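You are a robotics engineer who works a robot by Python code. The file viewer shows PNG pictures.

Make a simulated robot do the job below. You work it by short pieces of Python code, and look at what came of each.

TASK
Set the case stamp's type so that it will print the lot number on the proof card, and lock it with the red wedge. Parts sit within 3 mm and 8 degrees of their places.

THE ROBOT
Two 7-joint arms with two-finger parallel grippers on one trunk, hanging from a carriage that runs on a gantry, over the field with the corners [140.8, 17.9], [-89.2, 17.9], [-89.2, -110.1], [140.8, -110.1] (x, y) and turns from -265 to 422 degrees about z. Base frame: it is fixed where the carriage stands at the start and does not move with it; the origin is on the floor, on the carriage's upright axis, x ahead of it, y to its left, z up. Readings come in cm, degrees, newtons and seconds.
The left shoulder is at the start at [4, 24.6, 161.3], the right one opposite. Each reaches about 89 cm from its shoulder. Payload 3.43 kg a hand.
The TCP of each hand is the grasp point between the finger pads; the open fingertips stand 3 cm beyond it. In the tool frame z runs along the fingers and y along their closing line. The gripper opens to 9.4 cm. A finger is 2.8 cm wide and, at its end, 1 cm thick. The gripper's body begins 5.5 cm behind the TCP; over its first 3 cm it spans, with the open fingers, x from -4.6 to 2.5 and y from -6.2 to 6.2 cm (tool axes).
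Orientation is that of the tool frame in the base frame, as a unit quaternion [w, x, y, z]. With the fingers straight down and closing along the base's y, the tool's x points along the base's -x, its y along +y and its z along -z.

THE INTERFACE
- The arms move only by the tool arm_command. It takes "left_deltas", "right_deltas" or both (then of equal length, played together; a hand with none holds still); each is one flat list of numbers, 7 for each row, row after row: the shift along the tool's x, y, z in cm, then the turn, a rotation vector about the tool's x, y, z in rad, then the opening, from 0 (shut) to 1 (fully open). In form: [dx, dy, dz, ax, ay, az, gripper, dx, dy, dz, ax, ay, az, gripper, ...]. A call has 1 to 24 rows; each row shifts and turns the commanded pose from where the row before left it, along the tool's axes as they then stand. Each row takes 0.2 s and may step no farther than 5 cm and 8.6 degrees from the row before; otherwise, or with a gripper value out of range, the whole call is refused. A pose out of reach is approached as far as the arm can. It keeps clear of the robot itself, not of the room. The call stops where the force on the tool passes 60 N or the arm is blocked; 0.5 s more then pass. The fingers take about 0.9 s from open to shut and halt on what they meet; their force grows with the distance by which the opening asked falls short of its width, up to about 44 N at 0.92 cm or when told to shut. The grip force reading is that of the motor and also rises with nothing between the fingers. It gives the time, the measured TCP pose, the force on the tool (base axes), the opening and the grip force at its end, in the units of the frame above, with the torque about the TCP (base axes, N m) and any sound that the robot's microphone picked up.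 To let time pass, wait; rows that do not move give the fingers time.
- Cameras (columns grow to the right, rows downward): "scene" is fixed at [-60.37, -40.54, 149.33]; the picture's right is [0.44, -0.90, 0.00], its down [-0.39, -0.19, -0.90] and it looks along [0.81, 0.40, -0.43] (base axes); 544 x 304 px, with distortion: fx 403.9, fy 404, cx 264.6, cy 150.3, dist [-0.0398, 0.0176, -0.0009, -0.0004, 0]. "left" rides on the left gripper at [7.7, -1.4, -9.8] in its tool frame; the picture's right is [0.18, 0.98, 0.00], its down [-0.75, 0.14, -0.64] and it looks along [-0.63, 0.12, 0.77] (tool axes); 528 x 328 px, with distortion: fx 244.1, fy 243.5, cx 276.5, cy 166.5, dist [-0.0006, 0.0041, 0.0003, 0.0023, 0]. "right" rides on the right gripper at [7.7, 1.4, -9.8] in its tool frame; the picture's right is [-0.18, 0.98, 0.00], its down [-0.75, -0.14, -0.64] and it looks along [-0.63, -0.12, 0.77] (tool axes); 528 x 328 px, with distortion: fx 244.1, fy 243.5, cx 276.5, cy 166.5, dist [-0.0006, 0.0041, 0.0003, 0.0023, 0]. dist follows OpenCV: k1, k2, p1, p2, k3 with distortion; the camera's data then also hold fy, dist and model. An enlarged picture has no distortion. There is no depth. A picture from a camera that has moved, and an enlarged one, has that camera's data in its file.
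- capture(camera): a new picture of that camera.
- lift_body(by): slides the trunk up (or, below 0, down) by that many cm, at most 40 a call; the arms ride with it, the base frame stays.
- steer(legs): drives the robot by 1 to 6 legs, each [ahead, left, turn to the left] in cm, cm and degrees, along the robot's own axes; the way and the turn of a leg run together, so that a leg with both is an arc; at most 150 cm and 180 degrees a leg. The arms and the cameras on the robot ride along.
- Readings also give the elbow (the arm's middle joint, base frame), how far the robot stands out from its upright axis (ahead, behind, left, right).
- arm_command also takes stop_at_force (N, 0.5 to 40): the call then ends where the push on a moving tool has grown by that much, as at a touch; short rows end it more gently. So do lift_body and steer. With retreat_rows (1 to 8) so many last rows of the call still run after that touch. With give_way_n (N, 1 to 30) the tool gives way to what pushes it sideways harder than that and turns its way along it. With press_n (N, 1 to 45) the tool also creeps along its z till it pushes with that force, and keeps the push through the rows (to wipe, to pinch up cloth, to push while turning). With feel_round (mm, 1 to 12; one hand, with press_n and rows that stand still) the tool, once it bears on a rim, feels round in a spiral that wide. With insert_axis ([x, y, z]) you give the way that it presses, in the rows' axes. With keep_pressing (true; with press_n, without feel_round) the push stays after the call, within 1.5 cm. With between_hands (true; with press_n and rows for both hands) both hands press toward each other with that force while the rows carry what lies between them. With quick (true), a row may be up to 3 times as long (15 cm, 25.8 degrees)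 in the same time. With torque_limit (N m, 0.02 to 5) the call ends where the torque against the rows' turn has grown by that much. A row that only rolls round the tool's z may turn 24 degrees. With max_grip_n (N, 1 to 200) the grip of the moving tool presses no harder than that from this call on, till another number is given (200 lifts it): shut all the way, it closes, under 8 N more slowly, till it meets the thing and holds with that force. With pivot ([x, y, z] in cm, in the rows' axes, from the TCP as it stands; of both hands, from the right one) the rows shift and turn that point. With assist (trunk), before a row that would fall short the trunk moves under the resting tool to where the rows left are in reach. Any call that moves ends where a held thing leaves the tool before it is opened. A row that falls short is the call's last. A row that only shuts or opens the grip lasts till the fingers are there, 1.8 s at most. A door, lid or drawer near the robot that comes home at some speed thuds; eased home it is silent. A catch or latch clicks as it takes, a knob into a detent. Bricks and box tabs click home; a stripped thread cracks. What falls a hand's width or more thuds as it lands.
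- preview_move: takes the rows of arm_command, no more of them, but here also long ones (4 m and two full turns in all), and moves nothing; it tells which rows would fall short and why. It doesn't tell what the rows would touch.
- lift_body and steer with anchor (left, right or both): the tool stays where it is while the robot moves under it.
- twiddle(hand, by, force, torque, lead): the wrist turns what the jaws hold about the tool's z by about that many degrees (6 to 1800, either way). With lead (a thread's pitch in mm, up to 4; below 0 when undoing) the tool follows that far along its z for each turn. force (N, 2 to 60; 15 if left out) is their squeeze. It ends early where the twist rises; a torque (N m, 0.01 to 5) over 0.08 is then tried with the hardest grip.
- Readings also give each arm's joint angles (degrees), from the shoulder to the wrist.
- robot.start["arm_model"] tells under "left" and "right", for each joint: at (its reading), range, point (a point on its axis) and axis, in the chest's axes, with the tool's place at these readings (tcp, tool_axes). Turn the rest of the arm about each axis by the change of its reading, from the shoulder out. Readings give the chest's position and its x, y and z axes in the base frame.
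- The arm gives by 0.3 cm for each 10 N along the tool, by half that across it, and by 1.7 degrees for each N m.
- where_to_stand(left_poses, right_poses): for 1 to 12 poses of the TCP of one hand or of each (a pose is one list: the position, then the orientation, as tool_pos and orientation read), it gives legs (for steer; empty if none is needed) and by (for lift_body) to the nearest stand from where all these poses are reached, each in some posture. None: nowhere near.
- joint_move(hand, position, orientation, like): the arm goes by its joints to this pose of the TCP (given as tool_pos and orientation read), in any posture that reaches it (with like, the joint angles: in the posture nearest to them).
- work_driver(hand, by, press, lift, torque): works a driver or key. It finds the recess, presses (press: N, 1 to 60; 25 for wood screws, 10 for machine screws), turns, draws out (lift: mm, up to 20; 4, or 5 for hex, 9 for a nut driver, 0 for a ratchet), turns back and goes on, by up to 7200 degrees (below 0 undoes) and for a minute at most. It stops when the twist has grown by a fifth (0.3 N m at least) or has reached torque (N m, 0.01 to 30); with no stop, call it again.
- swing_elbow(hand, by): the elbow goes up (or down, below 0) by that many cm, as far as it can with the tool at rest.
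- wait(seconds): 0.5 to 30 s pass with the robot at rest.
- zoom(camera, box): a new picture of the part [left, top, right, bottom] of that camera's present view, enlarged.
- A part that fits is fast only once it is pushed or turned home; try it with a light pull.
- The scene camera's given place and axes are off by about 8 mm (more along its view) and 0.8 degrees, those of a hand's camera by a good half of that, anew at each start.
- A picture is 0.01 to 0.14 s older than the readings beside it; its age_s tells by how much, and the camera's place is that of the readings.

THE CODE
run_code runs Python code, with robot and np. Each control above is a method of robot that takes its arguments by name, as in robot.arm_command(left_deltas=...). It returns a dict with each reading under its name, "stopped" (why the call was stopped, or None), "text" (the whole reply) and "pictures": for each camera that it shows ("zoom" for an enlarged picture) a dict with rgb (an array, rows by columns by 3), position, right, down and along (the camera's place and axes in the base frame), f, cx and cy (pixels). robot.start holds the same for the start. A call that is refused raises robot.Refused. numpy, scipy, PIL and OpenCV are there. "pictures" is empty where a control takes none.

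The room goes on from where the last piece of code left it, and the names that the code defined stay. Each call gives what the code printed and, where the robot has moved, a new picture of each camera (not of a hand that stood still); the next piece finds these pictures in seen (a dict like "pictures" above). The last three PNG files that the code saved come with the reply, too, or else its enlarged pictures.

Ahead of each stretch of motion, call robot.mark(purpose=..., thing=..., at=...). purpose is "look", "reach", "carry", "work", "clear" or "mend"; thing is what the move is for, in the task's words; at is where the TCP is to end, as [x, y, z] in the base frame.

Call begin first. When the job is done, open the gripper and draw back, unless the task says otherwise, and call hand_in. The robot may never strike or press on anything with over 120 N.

Request:
begin()

```text
The code runs in /workdir/runs/start0.
t: 0.0
left_tool_pos: [26.34, 18.43, 117.45]
left_orientation: [0.0, 0.001, 1.0, 0.001]
left_force: [0.4, 0.1, -0.6]
left_wrist_torque: [-0.01, 0.02, -0.01]
left_finger_gap: 9.4
left_finger_force: 0.0
left_joint angles: [-25.8, 7.3, -14.3, 132.6, 0.6, -105.8, 15.4]
left_elbow: [-7.9, 28.49, 129.88]
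right_tool_pos: [58.08, -12.42, 113.78]
right_orientation: [0.0, 0.0, 1.0, 0.0]
right_force: [0.1, -0.2, 0.5]
right_wrist_torque: [0.0, 0.03, 0.03]
right_finger_gap: 9.42
right_finger_force: 0.0
right_joint angles: [28.4, -6.1, -11.3, 65.0, 0.6, -94.1, 12.3]
right_elbow: [22.51, -20.33, 133.37]
trunk travel left (down, up): [-76.6, 1.5]
robot x, y, heading: [-0.07, -0.05, 0.2]
stands out: [62.7, 15.2, 34.3, 30.9]
chest position: [-0.12, 0.01, 161.32]
chest axes: [[1.0, 0.0, 0.0], [0.0, 1.0, 0.0], [0.0, 0.0, 1.0]]
at 0 s; pictures: scene, right, left
```

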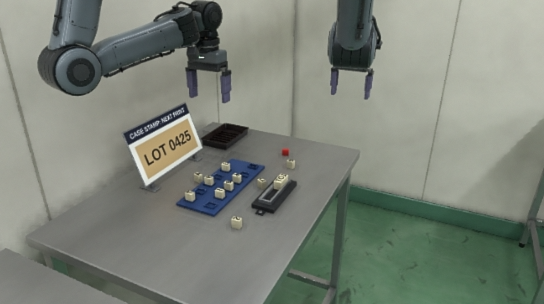

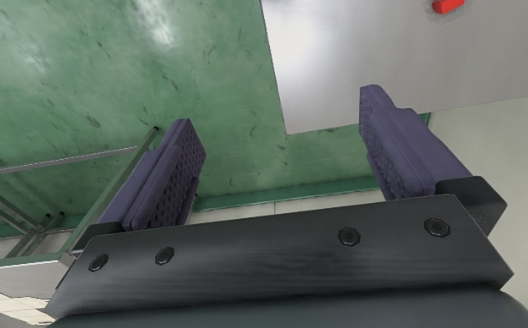

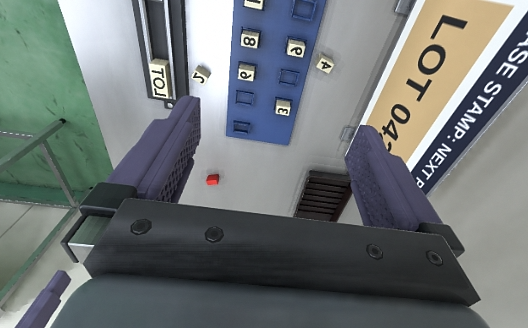

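```python
print(robot.start.keys())
for k,v in robot.start['pictures'].items():
    print(k,{a:(b if a!='rgb' else b.shape) for a,b in v.items()})
print(robot.start['arm_model'])
z1=robot.zoom(camera='scene',box=[160,130,320,240])
z2=robot.zoom(camera='scene',box=[110,90,270,200])
z3=robot.zoom(camera='left',box=[120,0,360,150])
print(z1['text'])
```

```text
dict_keys(['stopped', 'text', 't', 'left_tool_pos', 'left_orientation', 'left_force', 'left_wrist_torque', 'left_finger_gap', 'left_finger_force', 'left_joint angles', 'left_elbow', 'right_tool_pos', 'right_orientation', 'right_force', 'right_wrist_torque', 'right_finger_gap', 'right_finger_force', 'right_joint angles', 'right_elbow', 'trunk travel left (down, up)', 'robot x, y, heading', 'stands out', 'chest position', 'chest axes', 'pictures', 'arm_model'])
scene {'position': array([-60.37, -40.54, 149.33]), 'right': array([ 0.4401, -0.898 ,  0.    ]), 'down': array([-0.3904, -0.1913, -0.9006]), 'along': array([ 0.8087,  0.3963, -0.4347]), 'f': 403.9, 'cx': 264.6, 'cy': 150.3, 'fy': 404.0, 'dist': array([-0.0398,  0.0176, -0.0009, -0.0004,  0.    ]), 'model': 'radial', 'age_s': 0.018, 'rgb': (304, 544, 3)}
right {'position': array([ 50.46, -10.98, 123.44]), 'right': array([ 1.847e-01,  9.828e-01, -4.000e-04]), 'down': array([ 0.753 , -0.1412,  0.6427]), 'along': array([ 0.6316, -0.119 , -0.7661]), 'f': 244.1, 'cx': 276.5, 'cy': 166.5, 'fy': 243.5, 'dist': array([-0.0006,  0.0041,  0.0003,  0.0023,  0.    ]), 'model': 'radial', 'age_s': 0.046, 'rgb': (328, 528, 3)}
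left {'position': array([ 18.76,  17.01, 127.12]), 'right': array([-1.830e-01,  9.831e-01, -1.000e-04]), 'down': array([0.7537, 0.1405, 0.642 ]), 'along': array([ 0.6312,  0.1174, -0.7667]), 'f': 244.1, 'cx': 276.5, 'cy': 166.5, 'fy': 243.5, 'dist': array([-0.0006,  0.0041,  0.0003,  0.0023,  0.    ]), 'model': 'radial', 'age_s': 0.021, 'rgb': (328, 528, 3)}
{'left': {'at': [-25.84, 7.28, -14.3, 132.56, 0.61, -105.78, 15.42], 'range': [[-66.0, 170.0], [-23.0, 147.0], [-147.0, 147.0], [2.0, 144.0], [-84.0, 84.0], [-115.0, 115.0], [-172.0, 172.0]], 'point': [[4.0, 17.32, 0.0], [4.0, 24.62, 0.0], [-0.39, 25.91, -9.07], [-7.96, 28.15, -31.65], [19.03, 20.39, -26.96], [26.28, 18.39, -24.84], [26.28, 18.39, -30.34]], 'axis': [[0.0, -1.0, 0.0], [0.9001, 0.0, -0.4358], [0.4323, -0.1268, 0.8928], [-0.2758, -0.9612, -0.0029], [-0.2623, 0.0723, 0.9623], [-0.2659, -0.964, 0.0], [-0.0001, 0.0, 1.0]], 'slides': [False, False, False, False, False, False, False], 'tcp': [26.29, 18.39, -43.84], 'tool_axes': [[-1.0, 0.0, -0.0001], [0.0, 1.0, 0.0], [0.0001, 0.0, -1.0]]}, 'right': {'at': [28.43, -6.14, -11.29, 65.03, 0.56, -94.07, 12.28], 'range': [[-66.0, 170.0], [-23.0, 147.0], [-147.0, 147.0], [2.0, 144.0], [-84.0, 84.0], [-115.0, 115.0], [-172.0, 172.0]], 'point': [[4.0, -17.32, 0.0], [4.0, -24.62, 0.0], [8.81, -23.53, -8.88], [22.7, -20.39, -28.1], [50.45, -14.07, -29.22], [58.07, -12.41, -28.66], [58.07, -12.41, -34.16]], 'axis': [[0.0, -1.0, 0.0], [-0.8794, 0.0, -0.4761], [0.4734, 0.1069, -0.8743], [0.2221, -0.975, 0.001], [0.0693, 0.0148, -0.9975], [0.2126, -0.9771, 0.0003], [0.0, -0.0003, -1.0]], 'slides': [False, False, False, False, False, False, False], 'tcp': [58.07, -12.42, -47.66], 'tool_axes': [[-1.0, 0.0001, 0.0], [0.0001, 1.0, -0.0003], [0.0, -0.0003, -1.0]]}}
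2.78 times; it has an f, cx and cy of its own
at 0 s; pictures: 002_zoom.png, 003_zoom.png, 004_zoom.png
```

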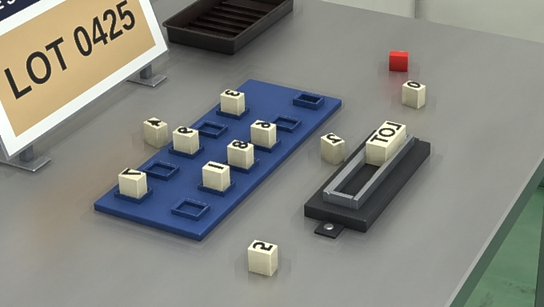

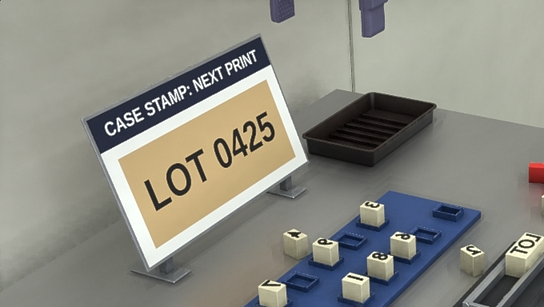

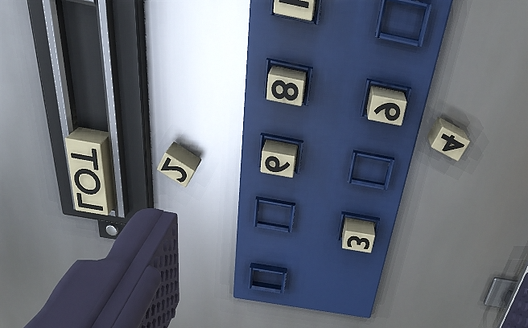

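```python
from PIL import Image
import cv2
def save(p,name,s=1):
    im=Image.fromarray(p['rgb'] if isinstance(p,dict) else p)
    if s!=1: im=im.resize((int(im.width*s),int(im.height*s)),Image.LANCZOS)
    im.save(name)
def Z(cam,box,name=None,s=2):
    r=robot.zoom(camera=cam,box=box); p=r['pictures']['zoom']
    if name: save(p,name,s)
    return p
S0=robot.start['pictures']
za=Z('scene',[235,160,325,220],'a.png')
zb=Z('left',[125,20,225,120],'b.png',3)
zc=Z('scene',[250,135,340,185],'c.png')
```

```text
at 0 s; pictures: a.png, b.png, c.png
```

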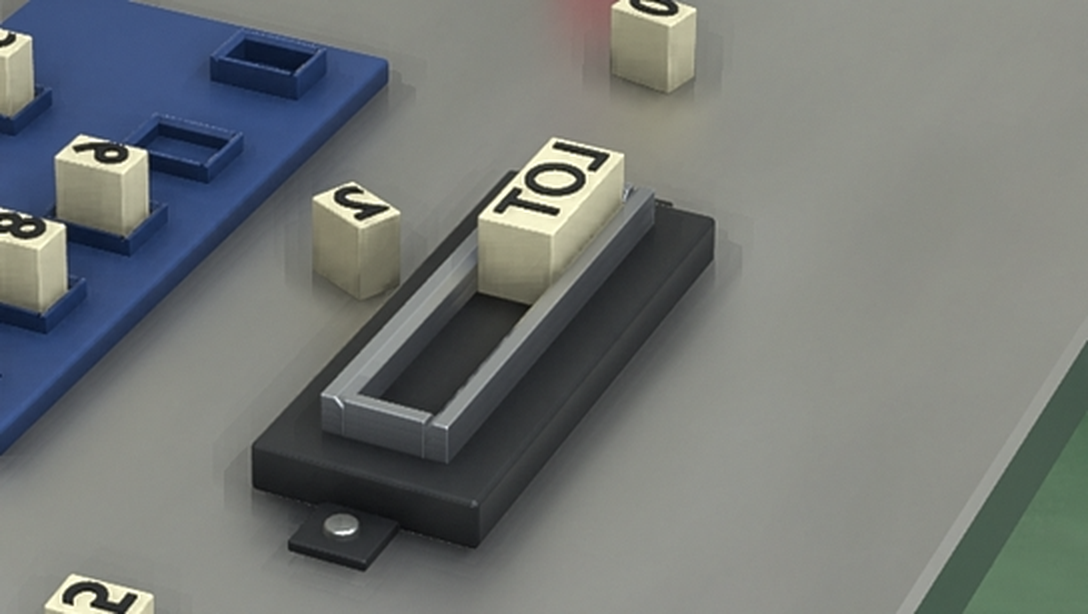

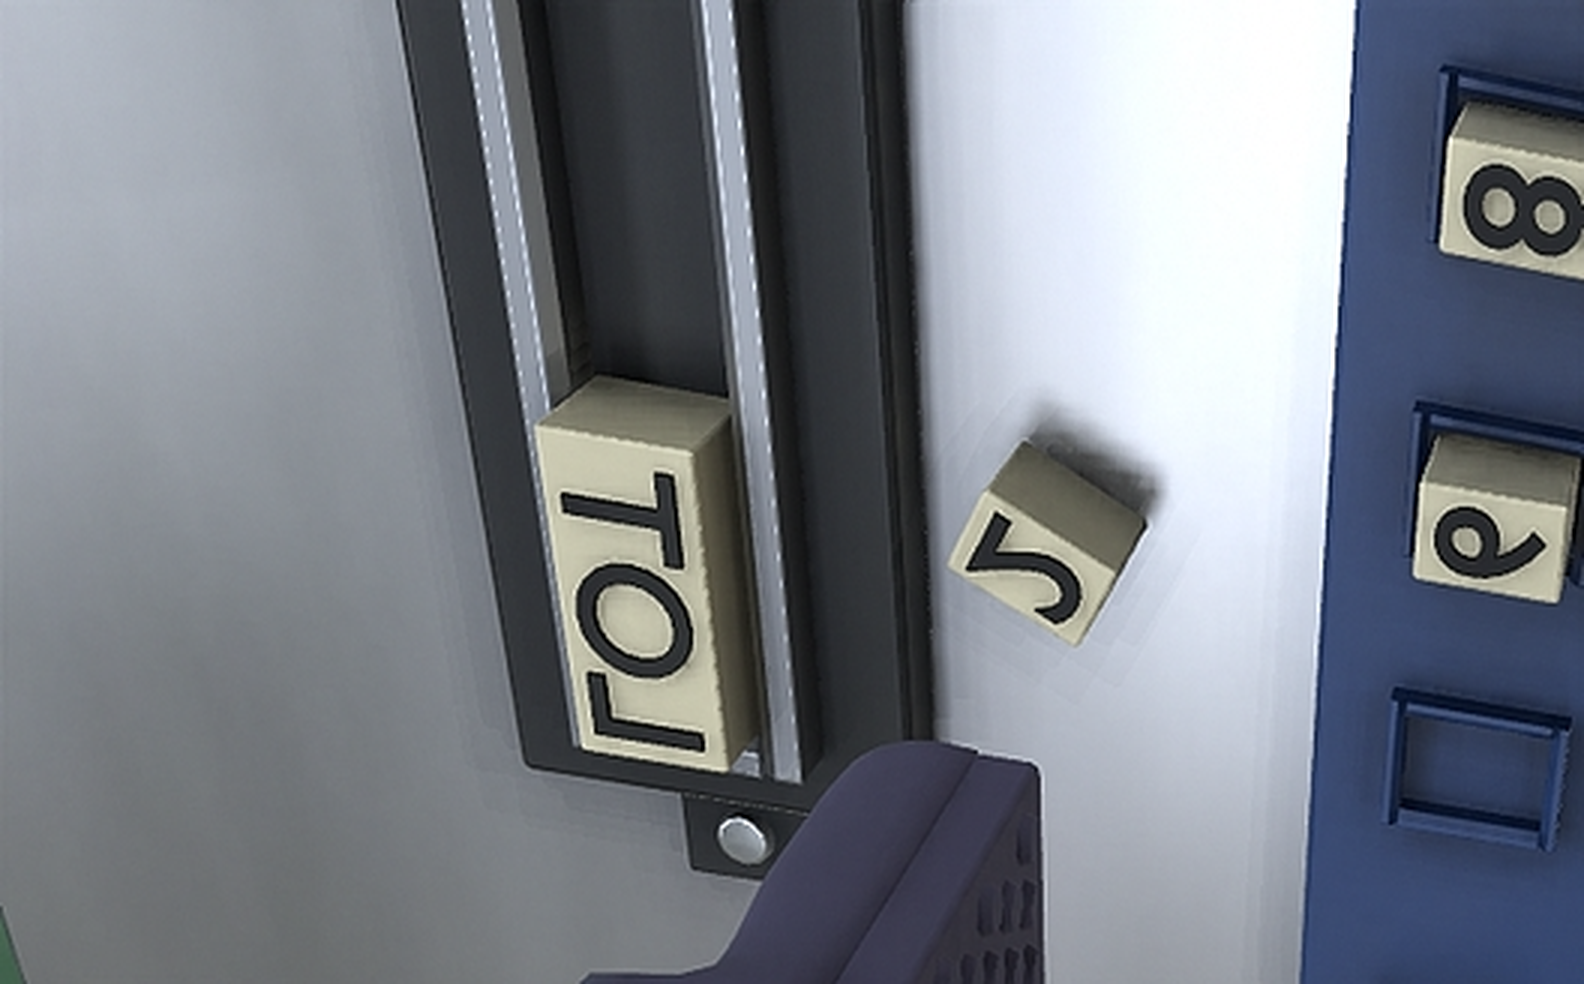

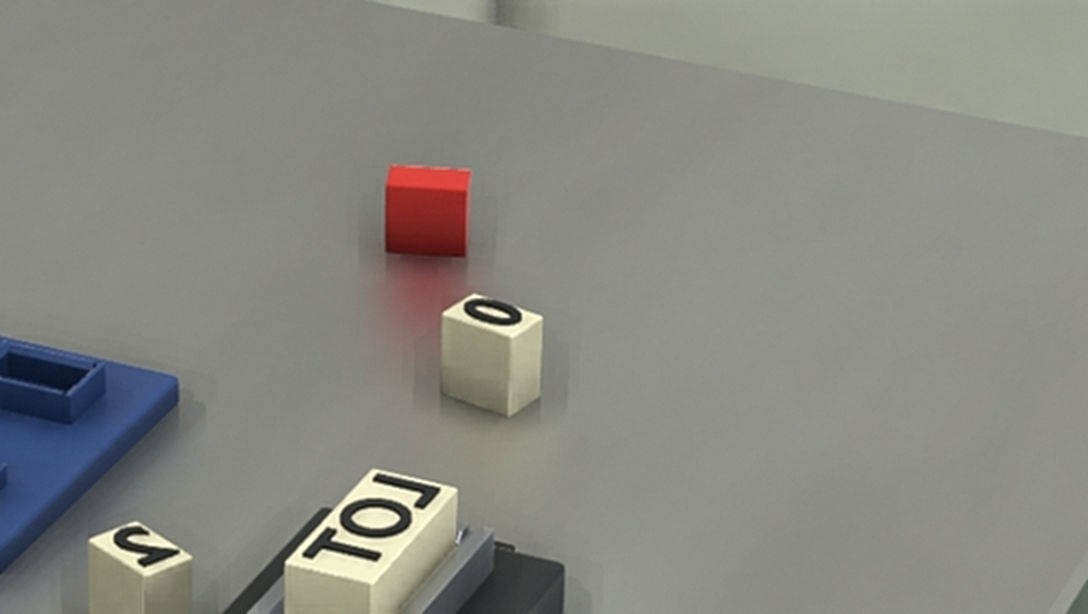

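```python
zd=Z('scene',[215,208,260,233],'a.png')
ze=Z('left',[305,45,350,85],'b.png',2)
zf=Z('right',[410,0,490,40],'c.png')
print({k:v for k,v in zd.items() if k!='rgb'}, zd['rgb'].shape, ze['rgb'].shape, zf['rgb'].shape)
```

```text
{'position': array([-60.37, -40.54, 149.33]), 'right': array([ 0.4401, -0.898 ,  0.    ]), 'down': array([-0.3904, -0.1913, -0.9006]), 'along': array([ 0.8087,  0.3963, -0.4347]), 'f': 4876.2, 'cx': 599.8, 'cy': -695.5, 'age_s': 0.018} (307, 544, 3) (328, 528, 3) (328, 528, 3)
at 0 s; pictures: a.png, b.png, c.png
```

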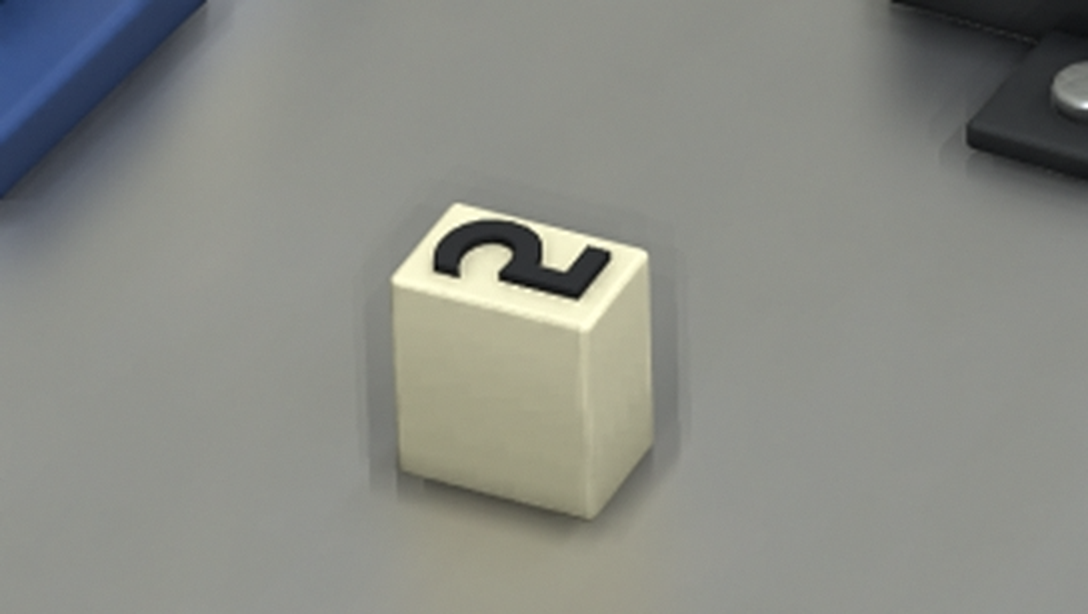

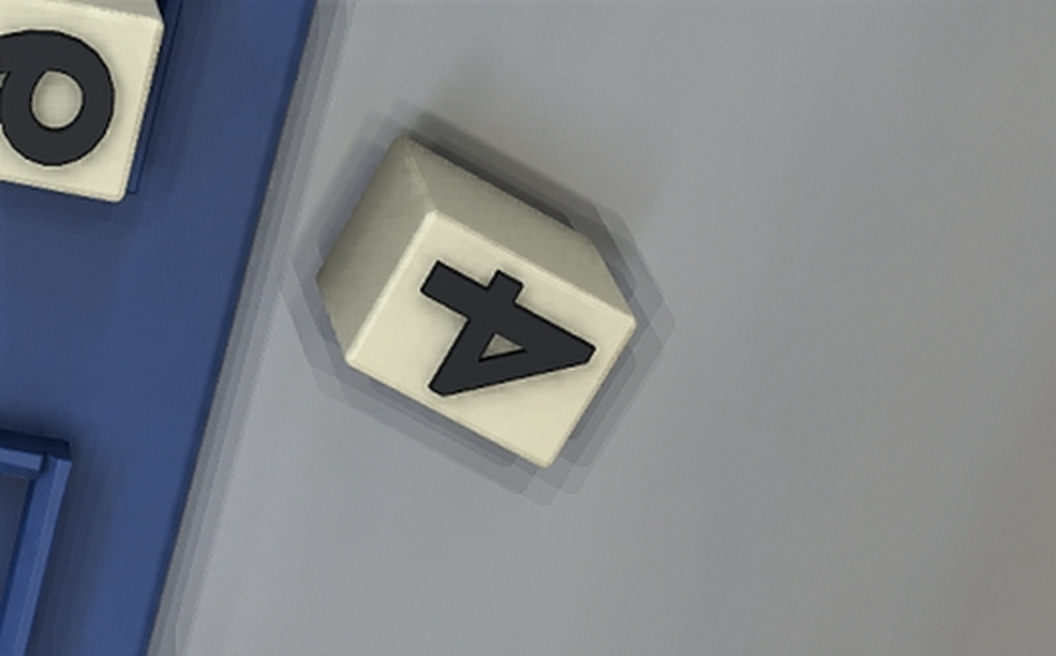

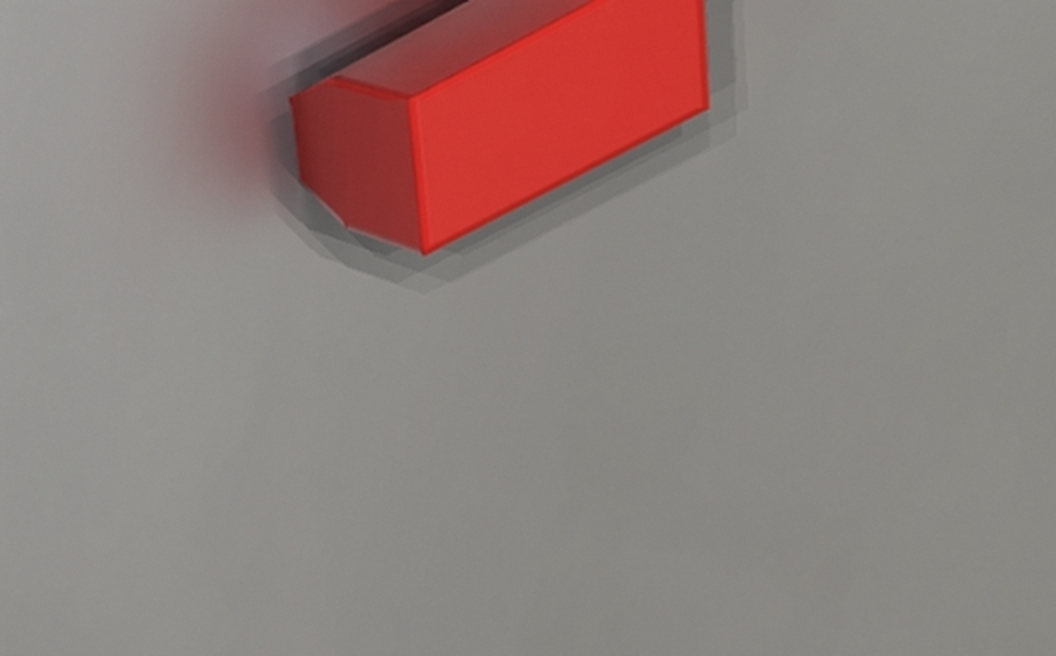

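```python
def ray(p,u,v):
    x=(u-p['cx'])/p['f']; y=(v-p['cy'])/p.get('fy',p['f'])
    if 'dist' in p:
        K=np.array([[p['f'],0,p['cx']],[0,p['fy'],p['cy']],[0,0,1]])
        x,y=cv2.undistortPoints(np.array([[[u,v]]],float),K,np.array(p['dist']))[0,0]
    d=np.array(p['right'])*x+np.array(p['down'])*y+np.array(p['along'])
    return np.array(p['position'],float),d/np.linalg.norm(d)
def rs(p,u,v,s): return ray(p,(u+.5)/s-.5,(v+.5)/s-.5)
def tri(*R):
    A=np.zeros((3,3));b=np.zeros(3)
    for o,d in R:
        M=np.eye(3)-np.outer(d,d);A+=M;b+=M@o
    X=np.linalg.solve(A,b)
    return X,[float(np.linalg.norm(np.cross(X-o,d))) for o,d in R]
def onz(r,z):
    o,d=r; return o+d*(z-o[2])/d[2]
def proj(p,X):
    X=np.atleast_2d(X)-np.array(p['position'])
    x=X@p['right']/(X@p['along']); y=X@p['down']/(X@p['along'])
    if 'dist' in p:
        k1,k2,p1,p2,k3=p['dist']; r2=x*x+y*y; q=1+k1*r2+k2*r2**2+k3*r2**3
        x,y=x*q+2*p1*x*y+p2*(r2+2*x*x), y*q+p1*(r2+2*y*y)+2*p2*x*y
    return np.stack([x*p['f']+p['cx'],y*p.get('fy',p['f'])+p['cy']],-1)
np.set_printoptions(precision=2,suppress=True)
pairs={'LOT near +y':((478,215),(694,450)),'LOT near -y':((551,235),(537,426)),'LOT far +y':((553,138),(728,770)),'LOT far -y':((624,153),(583,747)),
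'2a':((353,182),(1075,645)),'2b':((401,211),(949,564)),'2c':((361,229),(988,490)),'2d':((313,198),(1117,571)),'2 bottom':((362,298),(1027,441)),'2 bottom2':((315,267),(1147,523))}
for k,(a,b) in pairs.items():
    print(k,*tri(rs(za,*a,2),rs(zb,*b,3)))
def ortho(p,z,xr,yr,ppc=40):
    xs=np.arange(xr[0],xr[1],1/ppc); ys=np.arange(yr[1],yr[0],-1/ppc)
    X,Y=np.meshgrid(xs,ys); P=np.stack([X.ravel(),Y.ravel(),np.full(X.size,z)],-1)
    uv=proj(p,P).astype(np.float32)
    return cv2.remap(p['rgb'],uv[:,0].reshape(X.shape),uv[:,1].reshape(X.shape),cv2.INTER_CUBIC)
```

```text
LOT near +y [33.54  2.62 89.34] [0.08655204988391252, 0.08655204988390447]
LOT near -y [33.62  0.3  89.25] [0.048548419668094936, 0.04854841966809855]
LOT far +y [38.84  2.59 89.25] [0.08064478086737013, 0.08064478086737613]
LOT far -y [38.84  0.29 89.3 ] [0.08372868841870541, 0.08372868841870047]
2a [36.25  7.98 87.73] [0.0500340560518087, 0.050034056051809994]
2b [35.28  5.93 87.74] [0.0836323359331338, 0.08363233593312143]
2c [33.96  6.59 87.65] [0.0640571609082747, 0.0640571609082688]
2d [34.88  8.65 87.71] [0.06452473061106695, 0.0645247306110737]
2 bottom [33.96  6.6  85.26] [0.10153608417695217, 0.10153608417697235]
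2 bottom2 [34.94  8.64 85.29] [0.06989620771923373, 0.0698962077192315]
at 0 s; pictures: none, as the robot has not moved
```

```python
zs=Z('scene',[165,135,325,235])
def grid(im,xr,yr,ppc,step=1):
    im=im.copy()
    for x in np.arange(np.ceil(xr[0]/step)*step,xr[1],step):
        u=int((x-xr[0])*ppc); cv2.line(im,(u,0),(u,8),(255,0,0),1); cv2.putText(im,'%g'%x,(u+2,20),0,0.4,(255,0,0),1)
    for y in np.arange(np.ceil(yr[0]/step)*step,yr[1],step):
        v=int((yr[1]-y)*ppc); cv2.line(im,(0,v),(8,v),(255,0,0),1); cv2.putText(im,'%g'%y,(10,v+4),0,0.4,(255,0,0),1)
    return im
xr=(5,65);yr=(-8,30)
save(grid(ortho(zs,87.7,xr,yr,22),xr,yr,22,5),'a.png')
zl=Z('left',[110,0,430,200])
save(grid(ortho(zl,87.7,xr,yr,22),xr,yr,22,5),'b.png')
zw=Z('left',[190,165,235,193],'c.png')
```

```text
at 0 s; pictures: a.png, b.png, c.png
```

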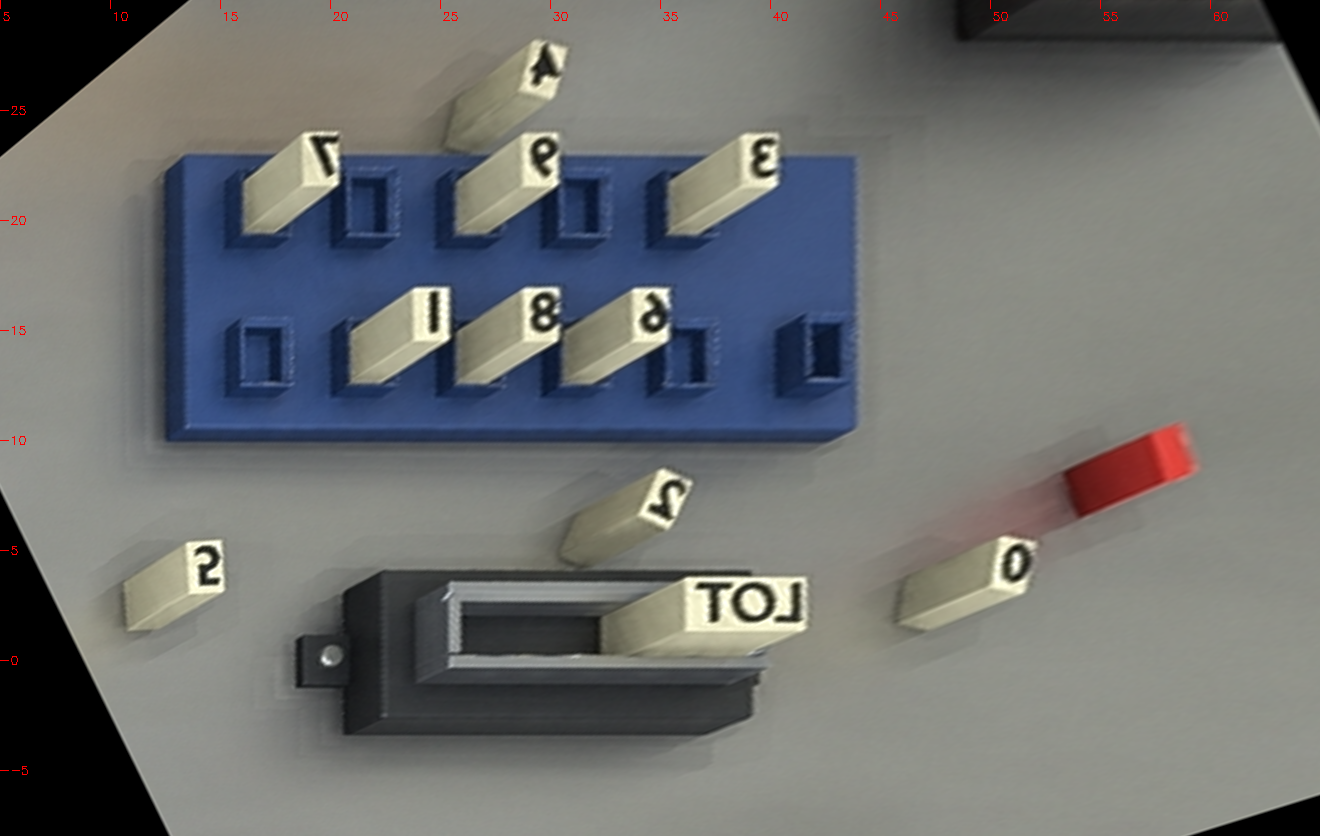

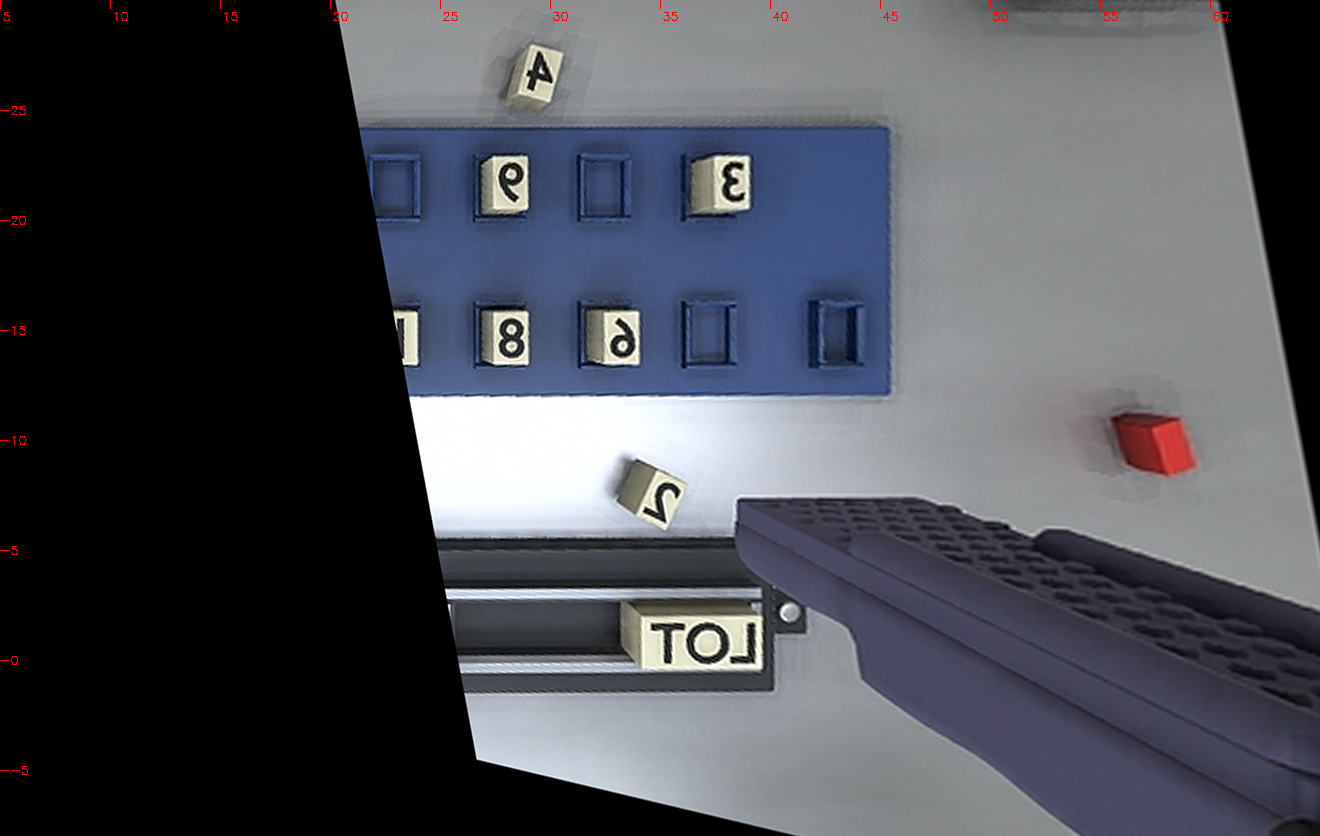

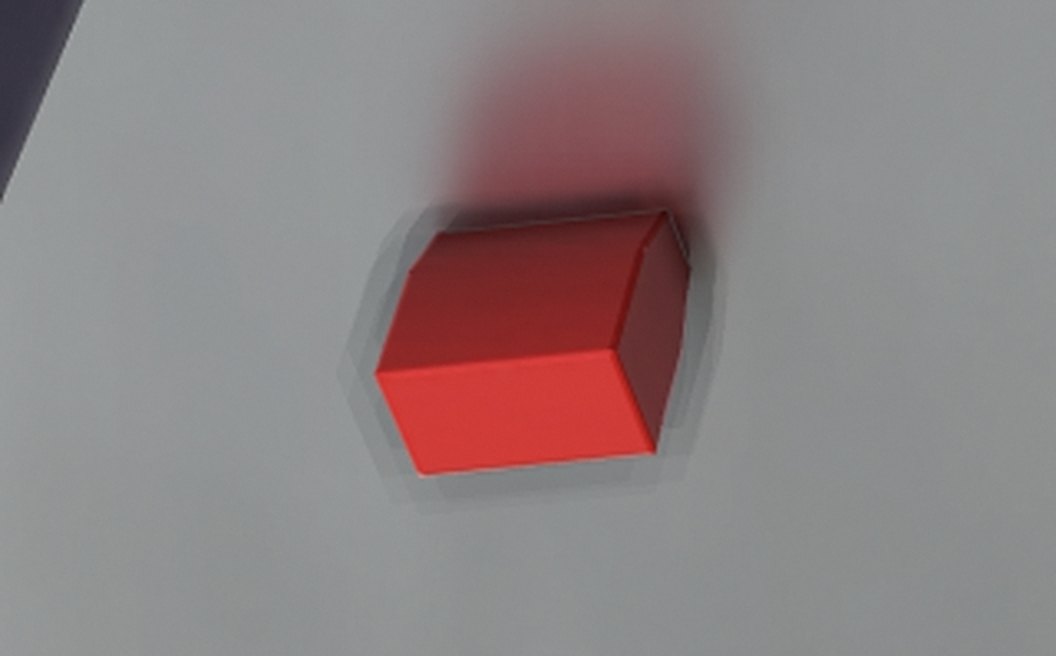

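```python
zg=Z('scene',[180,55,260,105],'a.png')
zh=Z('scene',[315,55,395,105],'b.png')
zi=Z('scene',[248,185,293,215],'c.png')
# wedge corners
print('wedge top')
for a,b in [((391,166),(657,453)),((471,169),(421,476)),((470,187),(377,374)),((386,184),(615,349)),((387,250),(668,211)),((465,256),(443,233))]:
    print(*tri(rs(zc,*a,2),rs(zw,*b,2)))
print('from right', tri(rs(zf,426,253,2),rs(zw,421,476,2)),tri(rs(zf,413,98,2),rs(zw,377,374,2)),tri(rs(zf,708,107,2),rs(zw,657,453,2)))
print('0', [onz(rs(zc,*a,2),87.7) for a in [(475,293),(543,316),(511,335),(442,312)]])
print('5', [onz(rs(zd,*a,2),87.7) for a in [(456,202),(649,250),(585,332),(391,281)]])
print('4', [onz(rs(ze,*a,2),87.7) for a in [(433,210),(637,321),(548,468),(346,359)]])
# holder base top corners
print('base', tri(rs(za,715,218,2),rs(zb,524,765,3)), [onz(rs(za,*a,2),86.85) for a in [(252,443),(479,504),(715,218),(513,172)]])
print('rail', tri(rs(za,655,192,2),rs(zb,574,746,3)))
```

```text
wedge top
[59.18 11.   87.33] [0.034589581330235875, 0.034589581330231024]
[59.88  8.75 87.39] [0.05415473714394499, 0.05415473714393528]
[58.63  8.3  87.39] [0.1080168562415581, 0.1080168562415712]
[57.79 10.57 87.42] [0.0530609095488182, 0.05306090954881914]
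[58.11 10.64 85.09] [0.06958736155421867, 0.06958736155423875]
[58.86  8.45 85.04] [0.06459725341216746, 0.06459725341216101]
from right (array([59.5 ,  8.68, 87.45]), [0.22506521241550104, 0.22506521241550606]) (array([58.17,  8.26, 87.47]), [0.23094270911673534, 0.2309427091167326]) (array([58.73, 10.93, 87.49]), [0.21559328606968958, 0.2155932860697082])
0 [array([52.03,  5.27, 87.7 ]), array([51.56,  3.04, 87.7 ]), array([50.12,  3.39, 87.7 ]), array([50.56,  5.63, 87.7 ])]
5 [array([14.99,  5.39, 87.7 ]), array([15.13,  3.08, 87.7 ]), array([13.53,  2.97, 87.7 ]), array([13.42,  5.29, 87.7 ])]
4 [array([28.53, 25.84, 87.7 ]), array([29.14, 28.06, 87.7 ]), array([30.63, 27.66, 87.7 ]), array([29.99, 25.43, 87.7 ])]
base (array([40.77, -1.95, 86.64]), [0.07008746808448076, 0.07008746808449012]) [array([23.57,  4.7 , 86.85]), array([23.64, -2.13, 86.85]), array([40.54, -2.1 , 86.85]), array([40.42,  4.52, 86.85])]
rail (array([39.59, -0.48, 87.8 ]), [0.03515839299372099, 0.03515839299370936])
at 0 s; pictures: a.png, b.png, c.png
```

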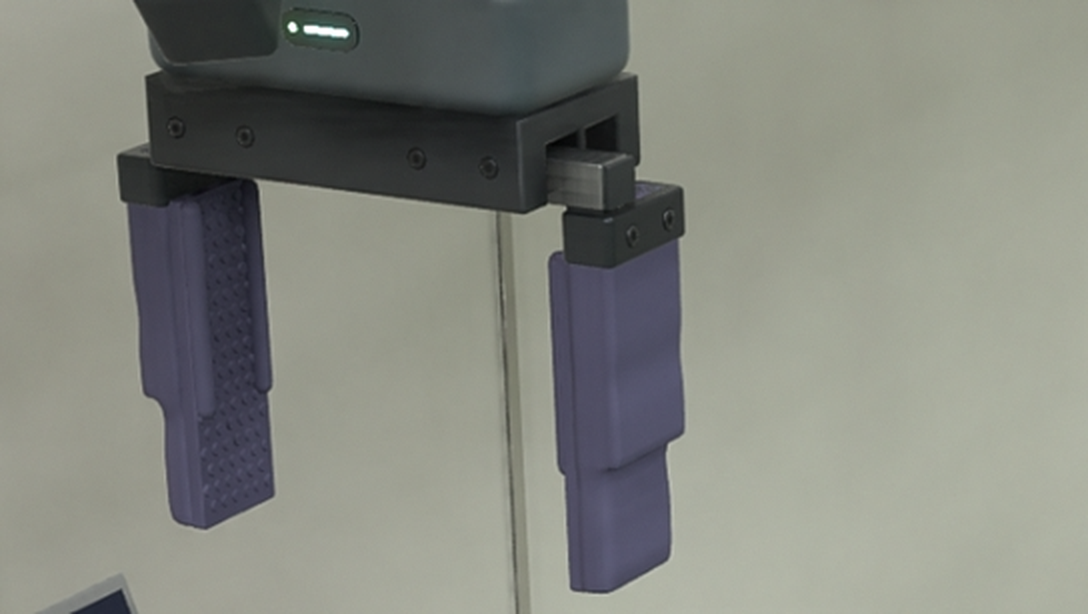

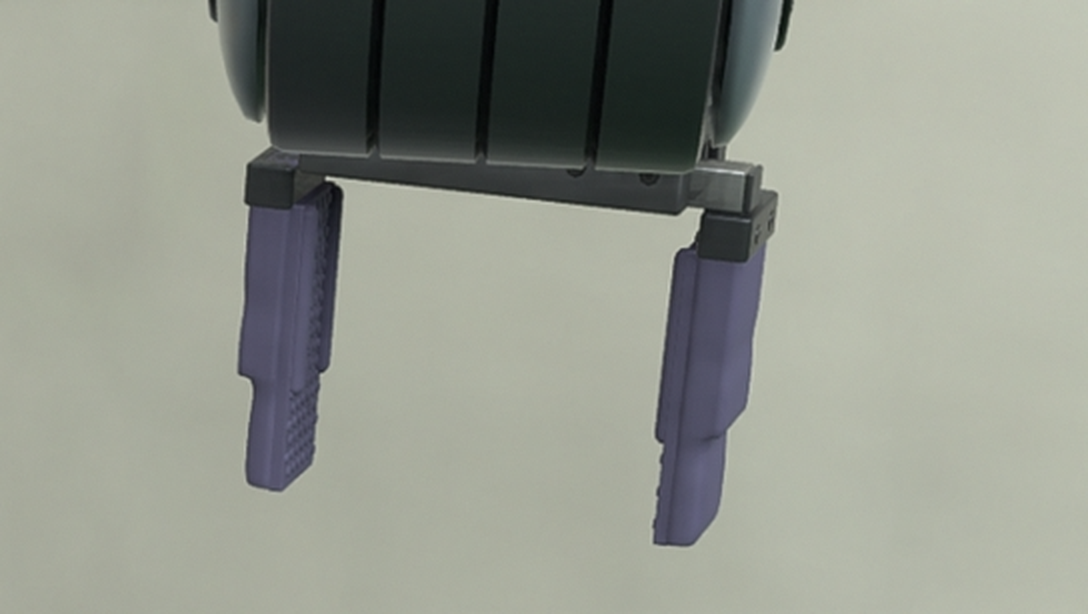

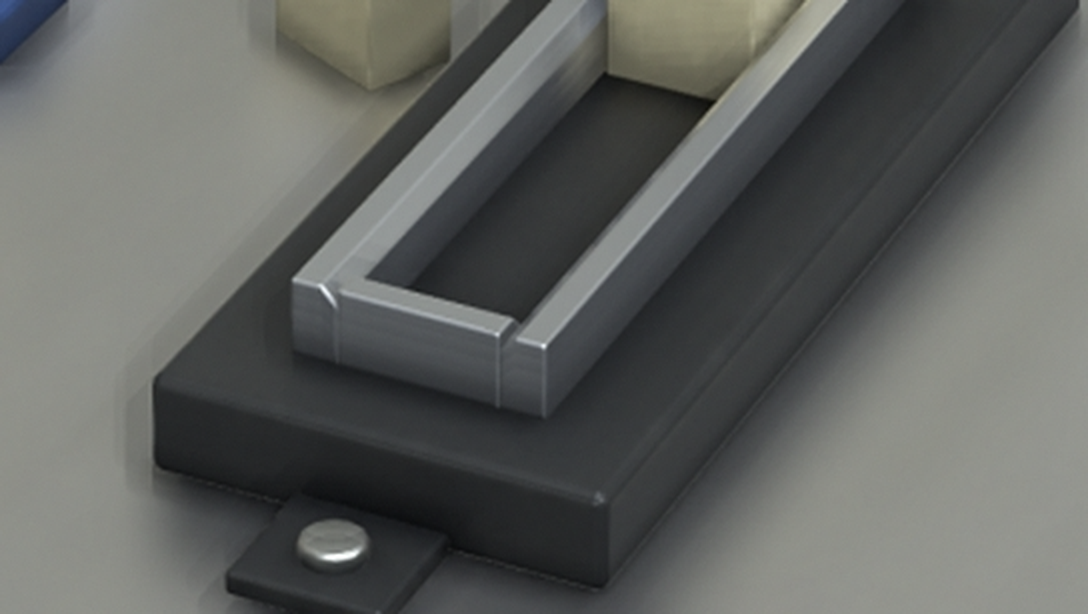

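```python
from scipy.spatial.transform import Rotation as Rot
print('endwall',[onz(rs(zi,*a,2),87.85) for a in [(340,292),(500,331),(365,277),(515,317),(293,281),(547,345)]])
print('LOT bottom', onz(rs(zi,609,73,2),86.8))
R0=np.array([[-1,0,0],[0,1,0],[0,0,-1.]])
def Ryaw(a): return Rot.from_euler('z',a,degrees=True).as_matrix()@R0
def quat(R):
    q=Rot.from_matrix(R).as_quat(); return [q[3],q[0],q[1],q[2]]
def Rq(q): return Rot.from_quat([q[1],q[2],q[3],q[0]]).as_matrix()
P=[([50.3,4.5,89.5],-13),([58.3,9.4,89.3],18),([28.9,26.9,89.5],-15),([34.4,7.6,89.9],-26),([15,4.2,89.5],183),([32,1.4,91],0),([26,1.4,91],0),([26,1.4,98],0),([15,4.2,97],183),([28.9,26.9,97],-15)]
r=robot.where_to_stand(left_poses=[list(p)+quat(Ryaw(a)) for p,a in P]); print(r['text'])
zj=Z('scene',[115,95,215,200],'a.png')
zk=Z('left',[330,0,528,200],'b.png')
```

```text
endwall [array([25.19,  2.65, 87.85]), array([25.27,  0.26, 87.85]), array([25.68,  2.52, 87.85]), array([25.68,  0.23, 87.85]), array([25.15,  3.36, 87.85]), array([25.24, -0.46, 87.85])]
LOT bottom [33.62  2.5  86.8 ]
legs: [[7.5, -7.5, 0.0]]
by: -20.0
at 0 s; pictures: scene, a.png, b.png
```

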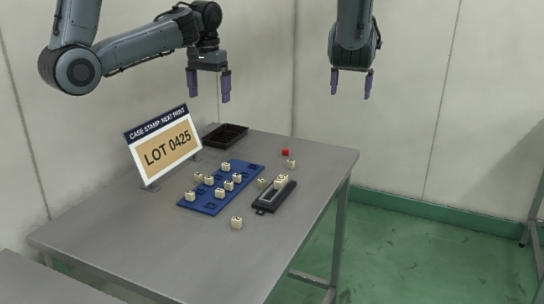

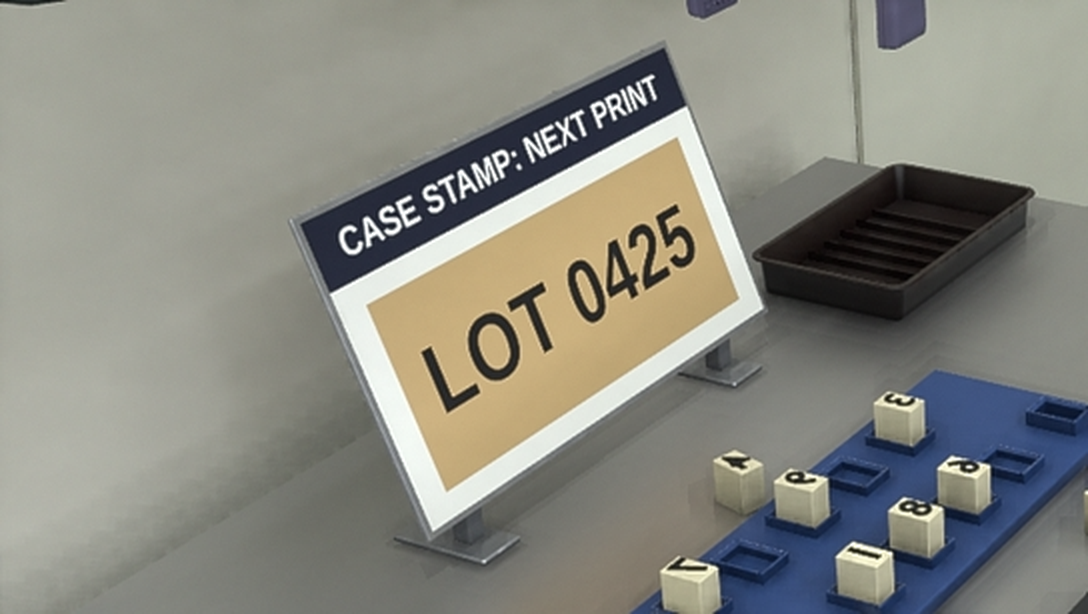

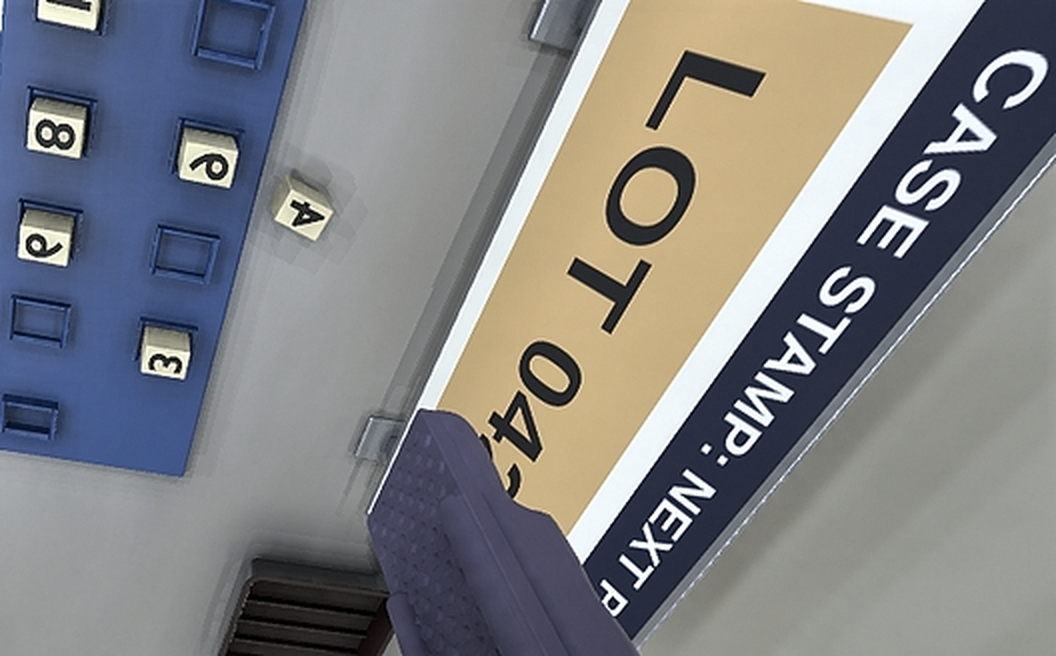

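```python
for n,a,b in [('L bottom',(447,412),(687,50)),('T bottom',(548,350),(570,268)),('card corner',(767,315),(368,513)),('C top',(343,226),(1046,70))]:
    print(n,*tri(rs(zj,*a,2),rs(zk,*b,2)))
from scipy.optimize import least_squares
AM=robot.start['arm_model']['left']
def fk(q,AM=AM):
    R=np.eye(3);t=np.zeros(3);pts=[]
    for i in range(7):
        a=np.array(AM['axis'][i]);a/=np.linalg.norm(a);p=np.array(AM['point'][i])
        pts.append(R@p+t)
        Ri=Rot.from_rotvec(a*np.radians(q[i]-AM['at'][i])).as_matrix()
        t=t+R@(p-Ri@p);R=R@Ri
    return R@np.array(AM['tcp'])+t,R@np.array(AM['tool_axes']).T,pts
rng_=np.array(AM['range'])
def ik(p,R,chest,q0):
    mid=rng_.mean(1);half=(rng_[:,1]-rng_[:,0])/2
    def f(q):
        a,b,_=fk(q); return np.r_[a+chest-p,30*Rot.from_matrix(b@R.T).as_rotvec(),0.05*((q-mid)/half)**3]
    s=least_squares(f,q0,bounds=(rng_[:,0],rng_[:,1])); return s.x,np.linalg.norm(s.fun[:6])
for ch in [(0,0,141.3),(7.5,-7.5,141.3),(3,-8,141.3),(2,-10,143.3)]:
    print(ch)
    for p,a in P:
        q0=np.array(AM['at']); 
        if a>90:q0[6]=-120
        q,e=ik(np.array(p),Ryaw(a),np.array(ch),q0); print('  ',p,a,q.round(0),round(e,2))
```

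```text
L bottom [19.89 37.47 92.92] [0.04449207188035554, 0.04449207188036601]
T bottom [28.13 37.57 92.76] [0.08234988348987664, 0.08234988348985918]
card corner [46.23 36.22 87.39] [0.07481394770787467, 0.07481394770786302]
C top [ 18.22  40.86 103.23] [0.11297892969769549, 0.11297892969770319]
(0, 0, 141.3)
   [50.3, 4.5, 89.5] -13 [ 22.  -7. -16.  68. -40. -91.  45.] 0.0
   [58.3, 9.4, 89.3] 18 [ 41.  -2. -19.  41. -50. -76.  83.] 0.0
   [28.9, 26.9, 89.5] -15 [-22.   7.  -9. 117.  40. -95. -44.] 0.0
   [34.4, 7.6, 89.9] -26 [ -4.   7. -37. 104.  25. -98. -13.] 0.0
   [15, 4.2, 89.5] 183 [ -19.   20.  -48.  120.  -25.  -93. -100.] 0.0
   [32, 1.4, 91] 0 [  -1.    6.  -47.  104.   21. -100.   26.] 0.0
   [26, 1.4, 91] 0 [ -5.  11. -53. 111.  18. -99.  36.] 0.0
   [26, 1.4, 98] 0 [  -2.   11.  -53.  120.   15. -111.   40.] 0.0
   [15, 4.2, 97] 183 [ -14.   23.  -58.  132.   -2. -105. -115.] 0.0
   [28.9, 26.9, 97] -15 [ -22.   14.  -10.  129.   33. -107.  -32.] 0.0
(7.5, -7.5, 141.3)
   [50.3, 4.5, 89.5] -13 [  4.   1. -26.  93.  27. -97. -14.] 0.0
   [58.3, 9.4, 89.3] 18 [ 14.  -2. -12.  79.  15. -94.  15.] 0.0
   [28.9, 26.9, 89.5] -15 [-31.  -3.   8. 122.  50. -92. -74.] 0.0
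   [34.4, 7.6, 89.9] -26 [-18.  16. -33. 118.  34. -95. -23.] 0.0
   [15, 4.2, 89.5] 183 [-21.  40. -55. 129. -35. -84. -79.] 0.0
   [32, 1.4, 91] 0 [-13.  19. -47. 119.  27. -97.  23.] 0.0
   [26, 1.4, 91] 0 [-14.  28. -58. 124.  31. -95.  31.] 0.0
   [26, 1.4, 98] 0 [  -9.   30.  -60.  135.   25. -106.   40.] 0.0
   [15, 4.2, 97] 183 [ -12.   46.  -73.  142.    5.  -95. -104.] 0.0
   [28.9, 26.9, 97] -15 [ -35.    8.    5.  135.   44. -104.  -58.] 0.0
(3, -8, 141.3)
   [50.3, 4.5, 89.5] -13 [ 10.  -2. -21.  84.  23. -95. -15.] 0.0
   [58.3, 9.4, 89.3] 18 [ 27.   0.  -3.  62. -47. -88.  68.] 0.0
   [28.9, 26.9, 89.5] -15 [-24.   0.   8. 118.  45. -95. -67.] 0.0
   [34.4, 7.6, 89.9] -26 [-13.  12. -28. 113.  31. -97. -26.] 0.0
   [15, 4.2, 89.5] 183 [-31.  29. -35. 128. -38. -86. -95.] 0.0
   [32, 1.4, 91] 0 [-10.  14. -40. 115.  26. -99.  17.] 0.0
   [26, 1.4, 91] 0 [-14.  21. -49. 121.  29. -97.  23.] 0.0
   [26, 1.4, 98] 0 [ -10.   24.  -49.  131.   23. -108.   31.] 0.0
   [15, 4.2, 97] 183 [ -15.   42.  -64.  141.   19.  -97. -125.] 0.0
   [28.9, 26.9, 97] -15 [ -27.    9.    6.  130.   38. -107.  -53.] 0.0
(2, -10, 143.3)
   [50.3, 4.5, 89.5] -13 [ 12.  -2.  -7.  79. -33. -91.  27.] 0.0
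   [58.3, 9.4, 89.3] 18 [ 31.   4.  -7.  53. -50. -80.  72.] 0.0
   [28.9, 26.9, 89.5] -15 [-20.  -3.  13. 112.  45. -92. -73.] 0.0
   [34.4, 7.6, 89.9] -26 [-14.   8. -23. 109.  32. -94. -34.] 0.0
   [15, 4.2, 89.5] 183 [-30.  29. -31. 125. -46. -82. -90.] 0.0
   [32, 1.4, 91] 0 [-12.  12. -36. 111.  29. -96.   9.] 0.0
   [26, 1.4, 91] 0 [-17.  19. -43. 118.  32. -93.  14.] 0.0
   [26, 1.4, 98] 0 [ -13.   24.  -45.  129.   27. -105.   23.] 0.0
   [15, 4.2, 97] 183 [ -26.   40.  -52.  139.   19.  -92. -135.] 0.0
   [28.9, 26.9, 97] -15 [ -24.    6.   10.  124.   39. -105.  -60.] 0.0
at 0 s; pictures: none, as the robot has not moved
```

```python
for p,a in P:
    r=robot.where_to_stand(left_poses=[list(p)+quat(Ryaw(a))]); print(p,a,r['legs'],r['by'])
P2=[([50.3,4.5,89.5],-13),([58.3,9.4,89.3],18),([28.9,26.9,89.5],-15),([34.4,7.6,89.9],-26),([15,4.2,89.5],183),([32,1.4,91],0),([26,1.4,91],0),([26,1.4,95],0),([15,4.2,95],183),([28.9,26.9,95],-15)]
r=robot.where_to_stand(left_poses=[list(p)+quat(Ryaw(a)) for p,a in P2]); print(r['legs'],r['by'])
r=robot.where_to_stand(left_poses=[list(p)+quat(Ryaw(a)) for p,a in P2[2:]]); print(r['legs'],r['by'])
```

```text
[50.3, 4.5, 89.5] -13 [[7.5, 0.0, 0.0]] -20.0
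[58.3, 9.4, 89.3] 18 [[7.5, 0.0, 0.0]] -30.0
[28.9, 26.9, 89.5] -15 [] -10.0
[34.4, 7.6, 89.9] -26 [] -10.0
[15, 4.2, 89.5] 183 [] -10.0
[32, 1.4, 91] 0 [] -10.0
[26, 1.4, 91] 0 [] -10.0
[26, 1.4, 98] 0 [] 0.0
[15, 4.2, 97] 183 [] 0.0
[28.9, 26.9, 97] -15 [] 0.0
[[7.5, -7.5, 0.0]] -20.0
[] -10.0
at 0 s; pictures: scene
```

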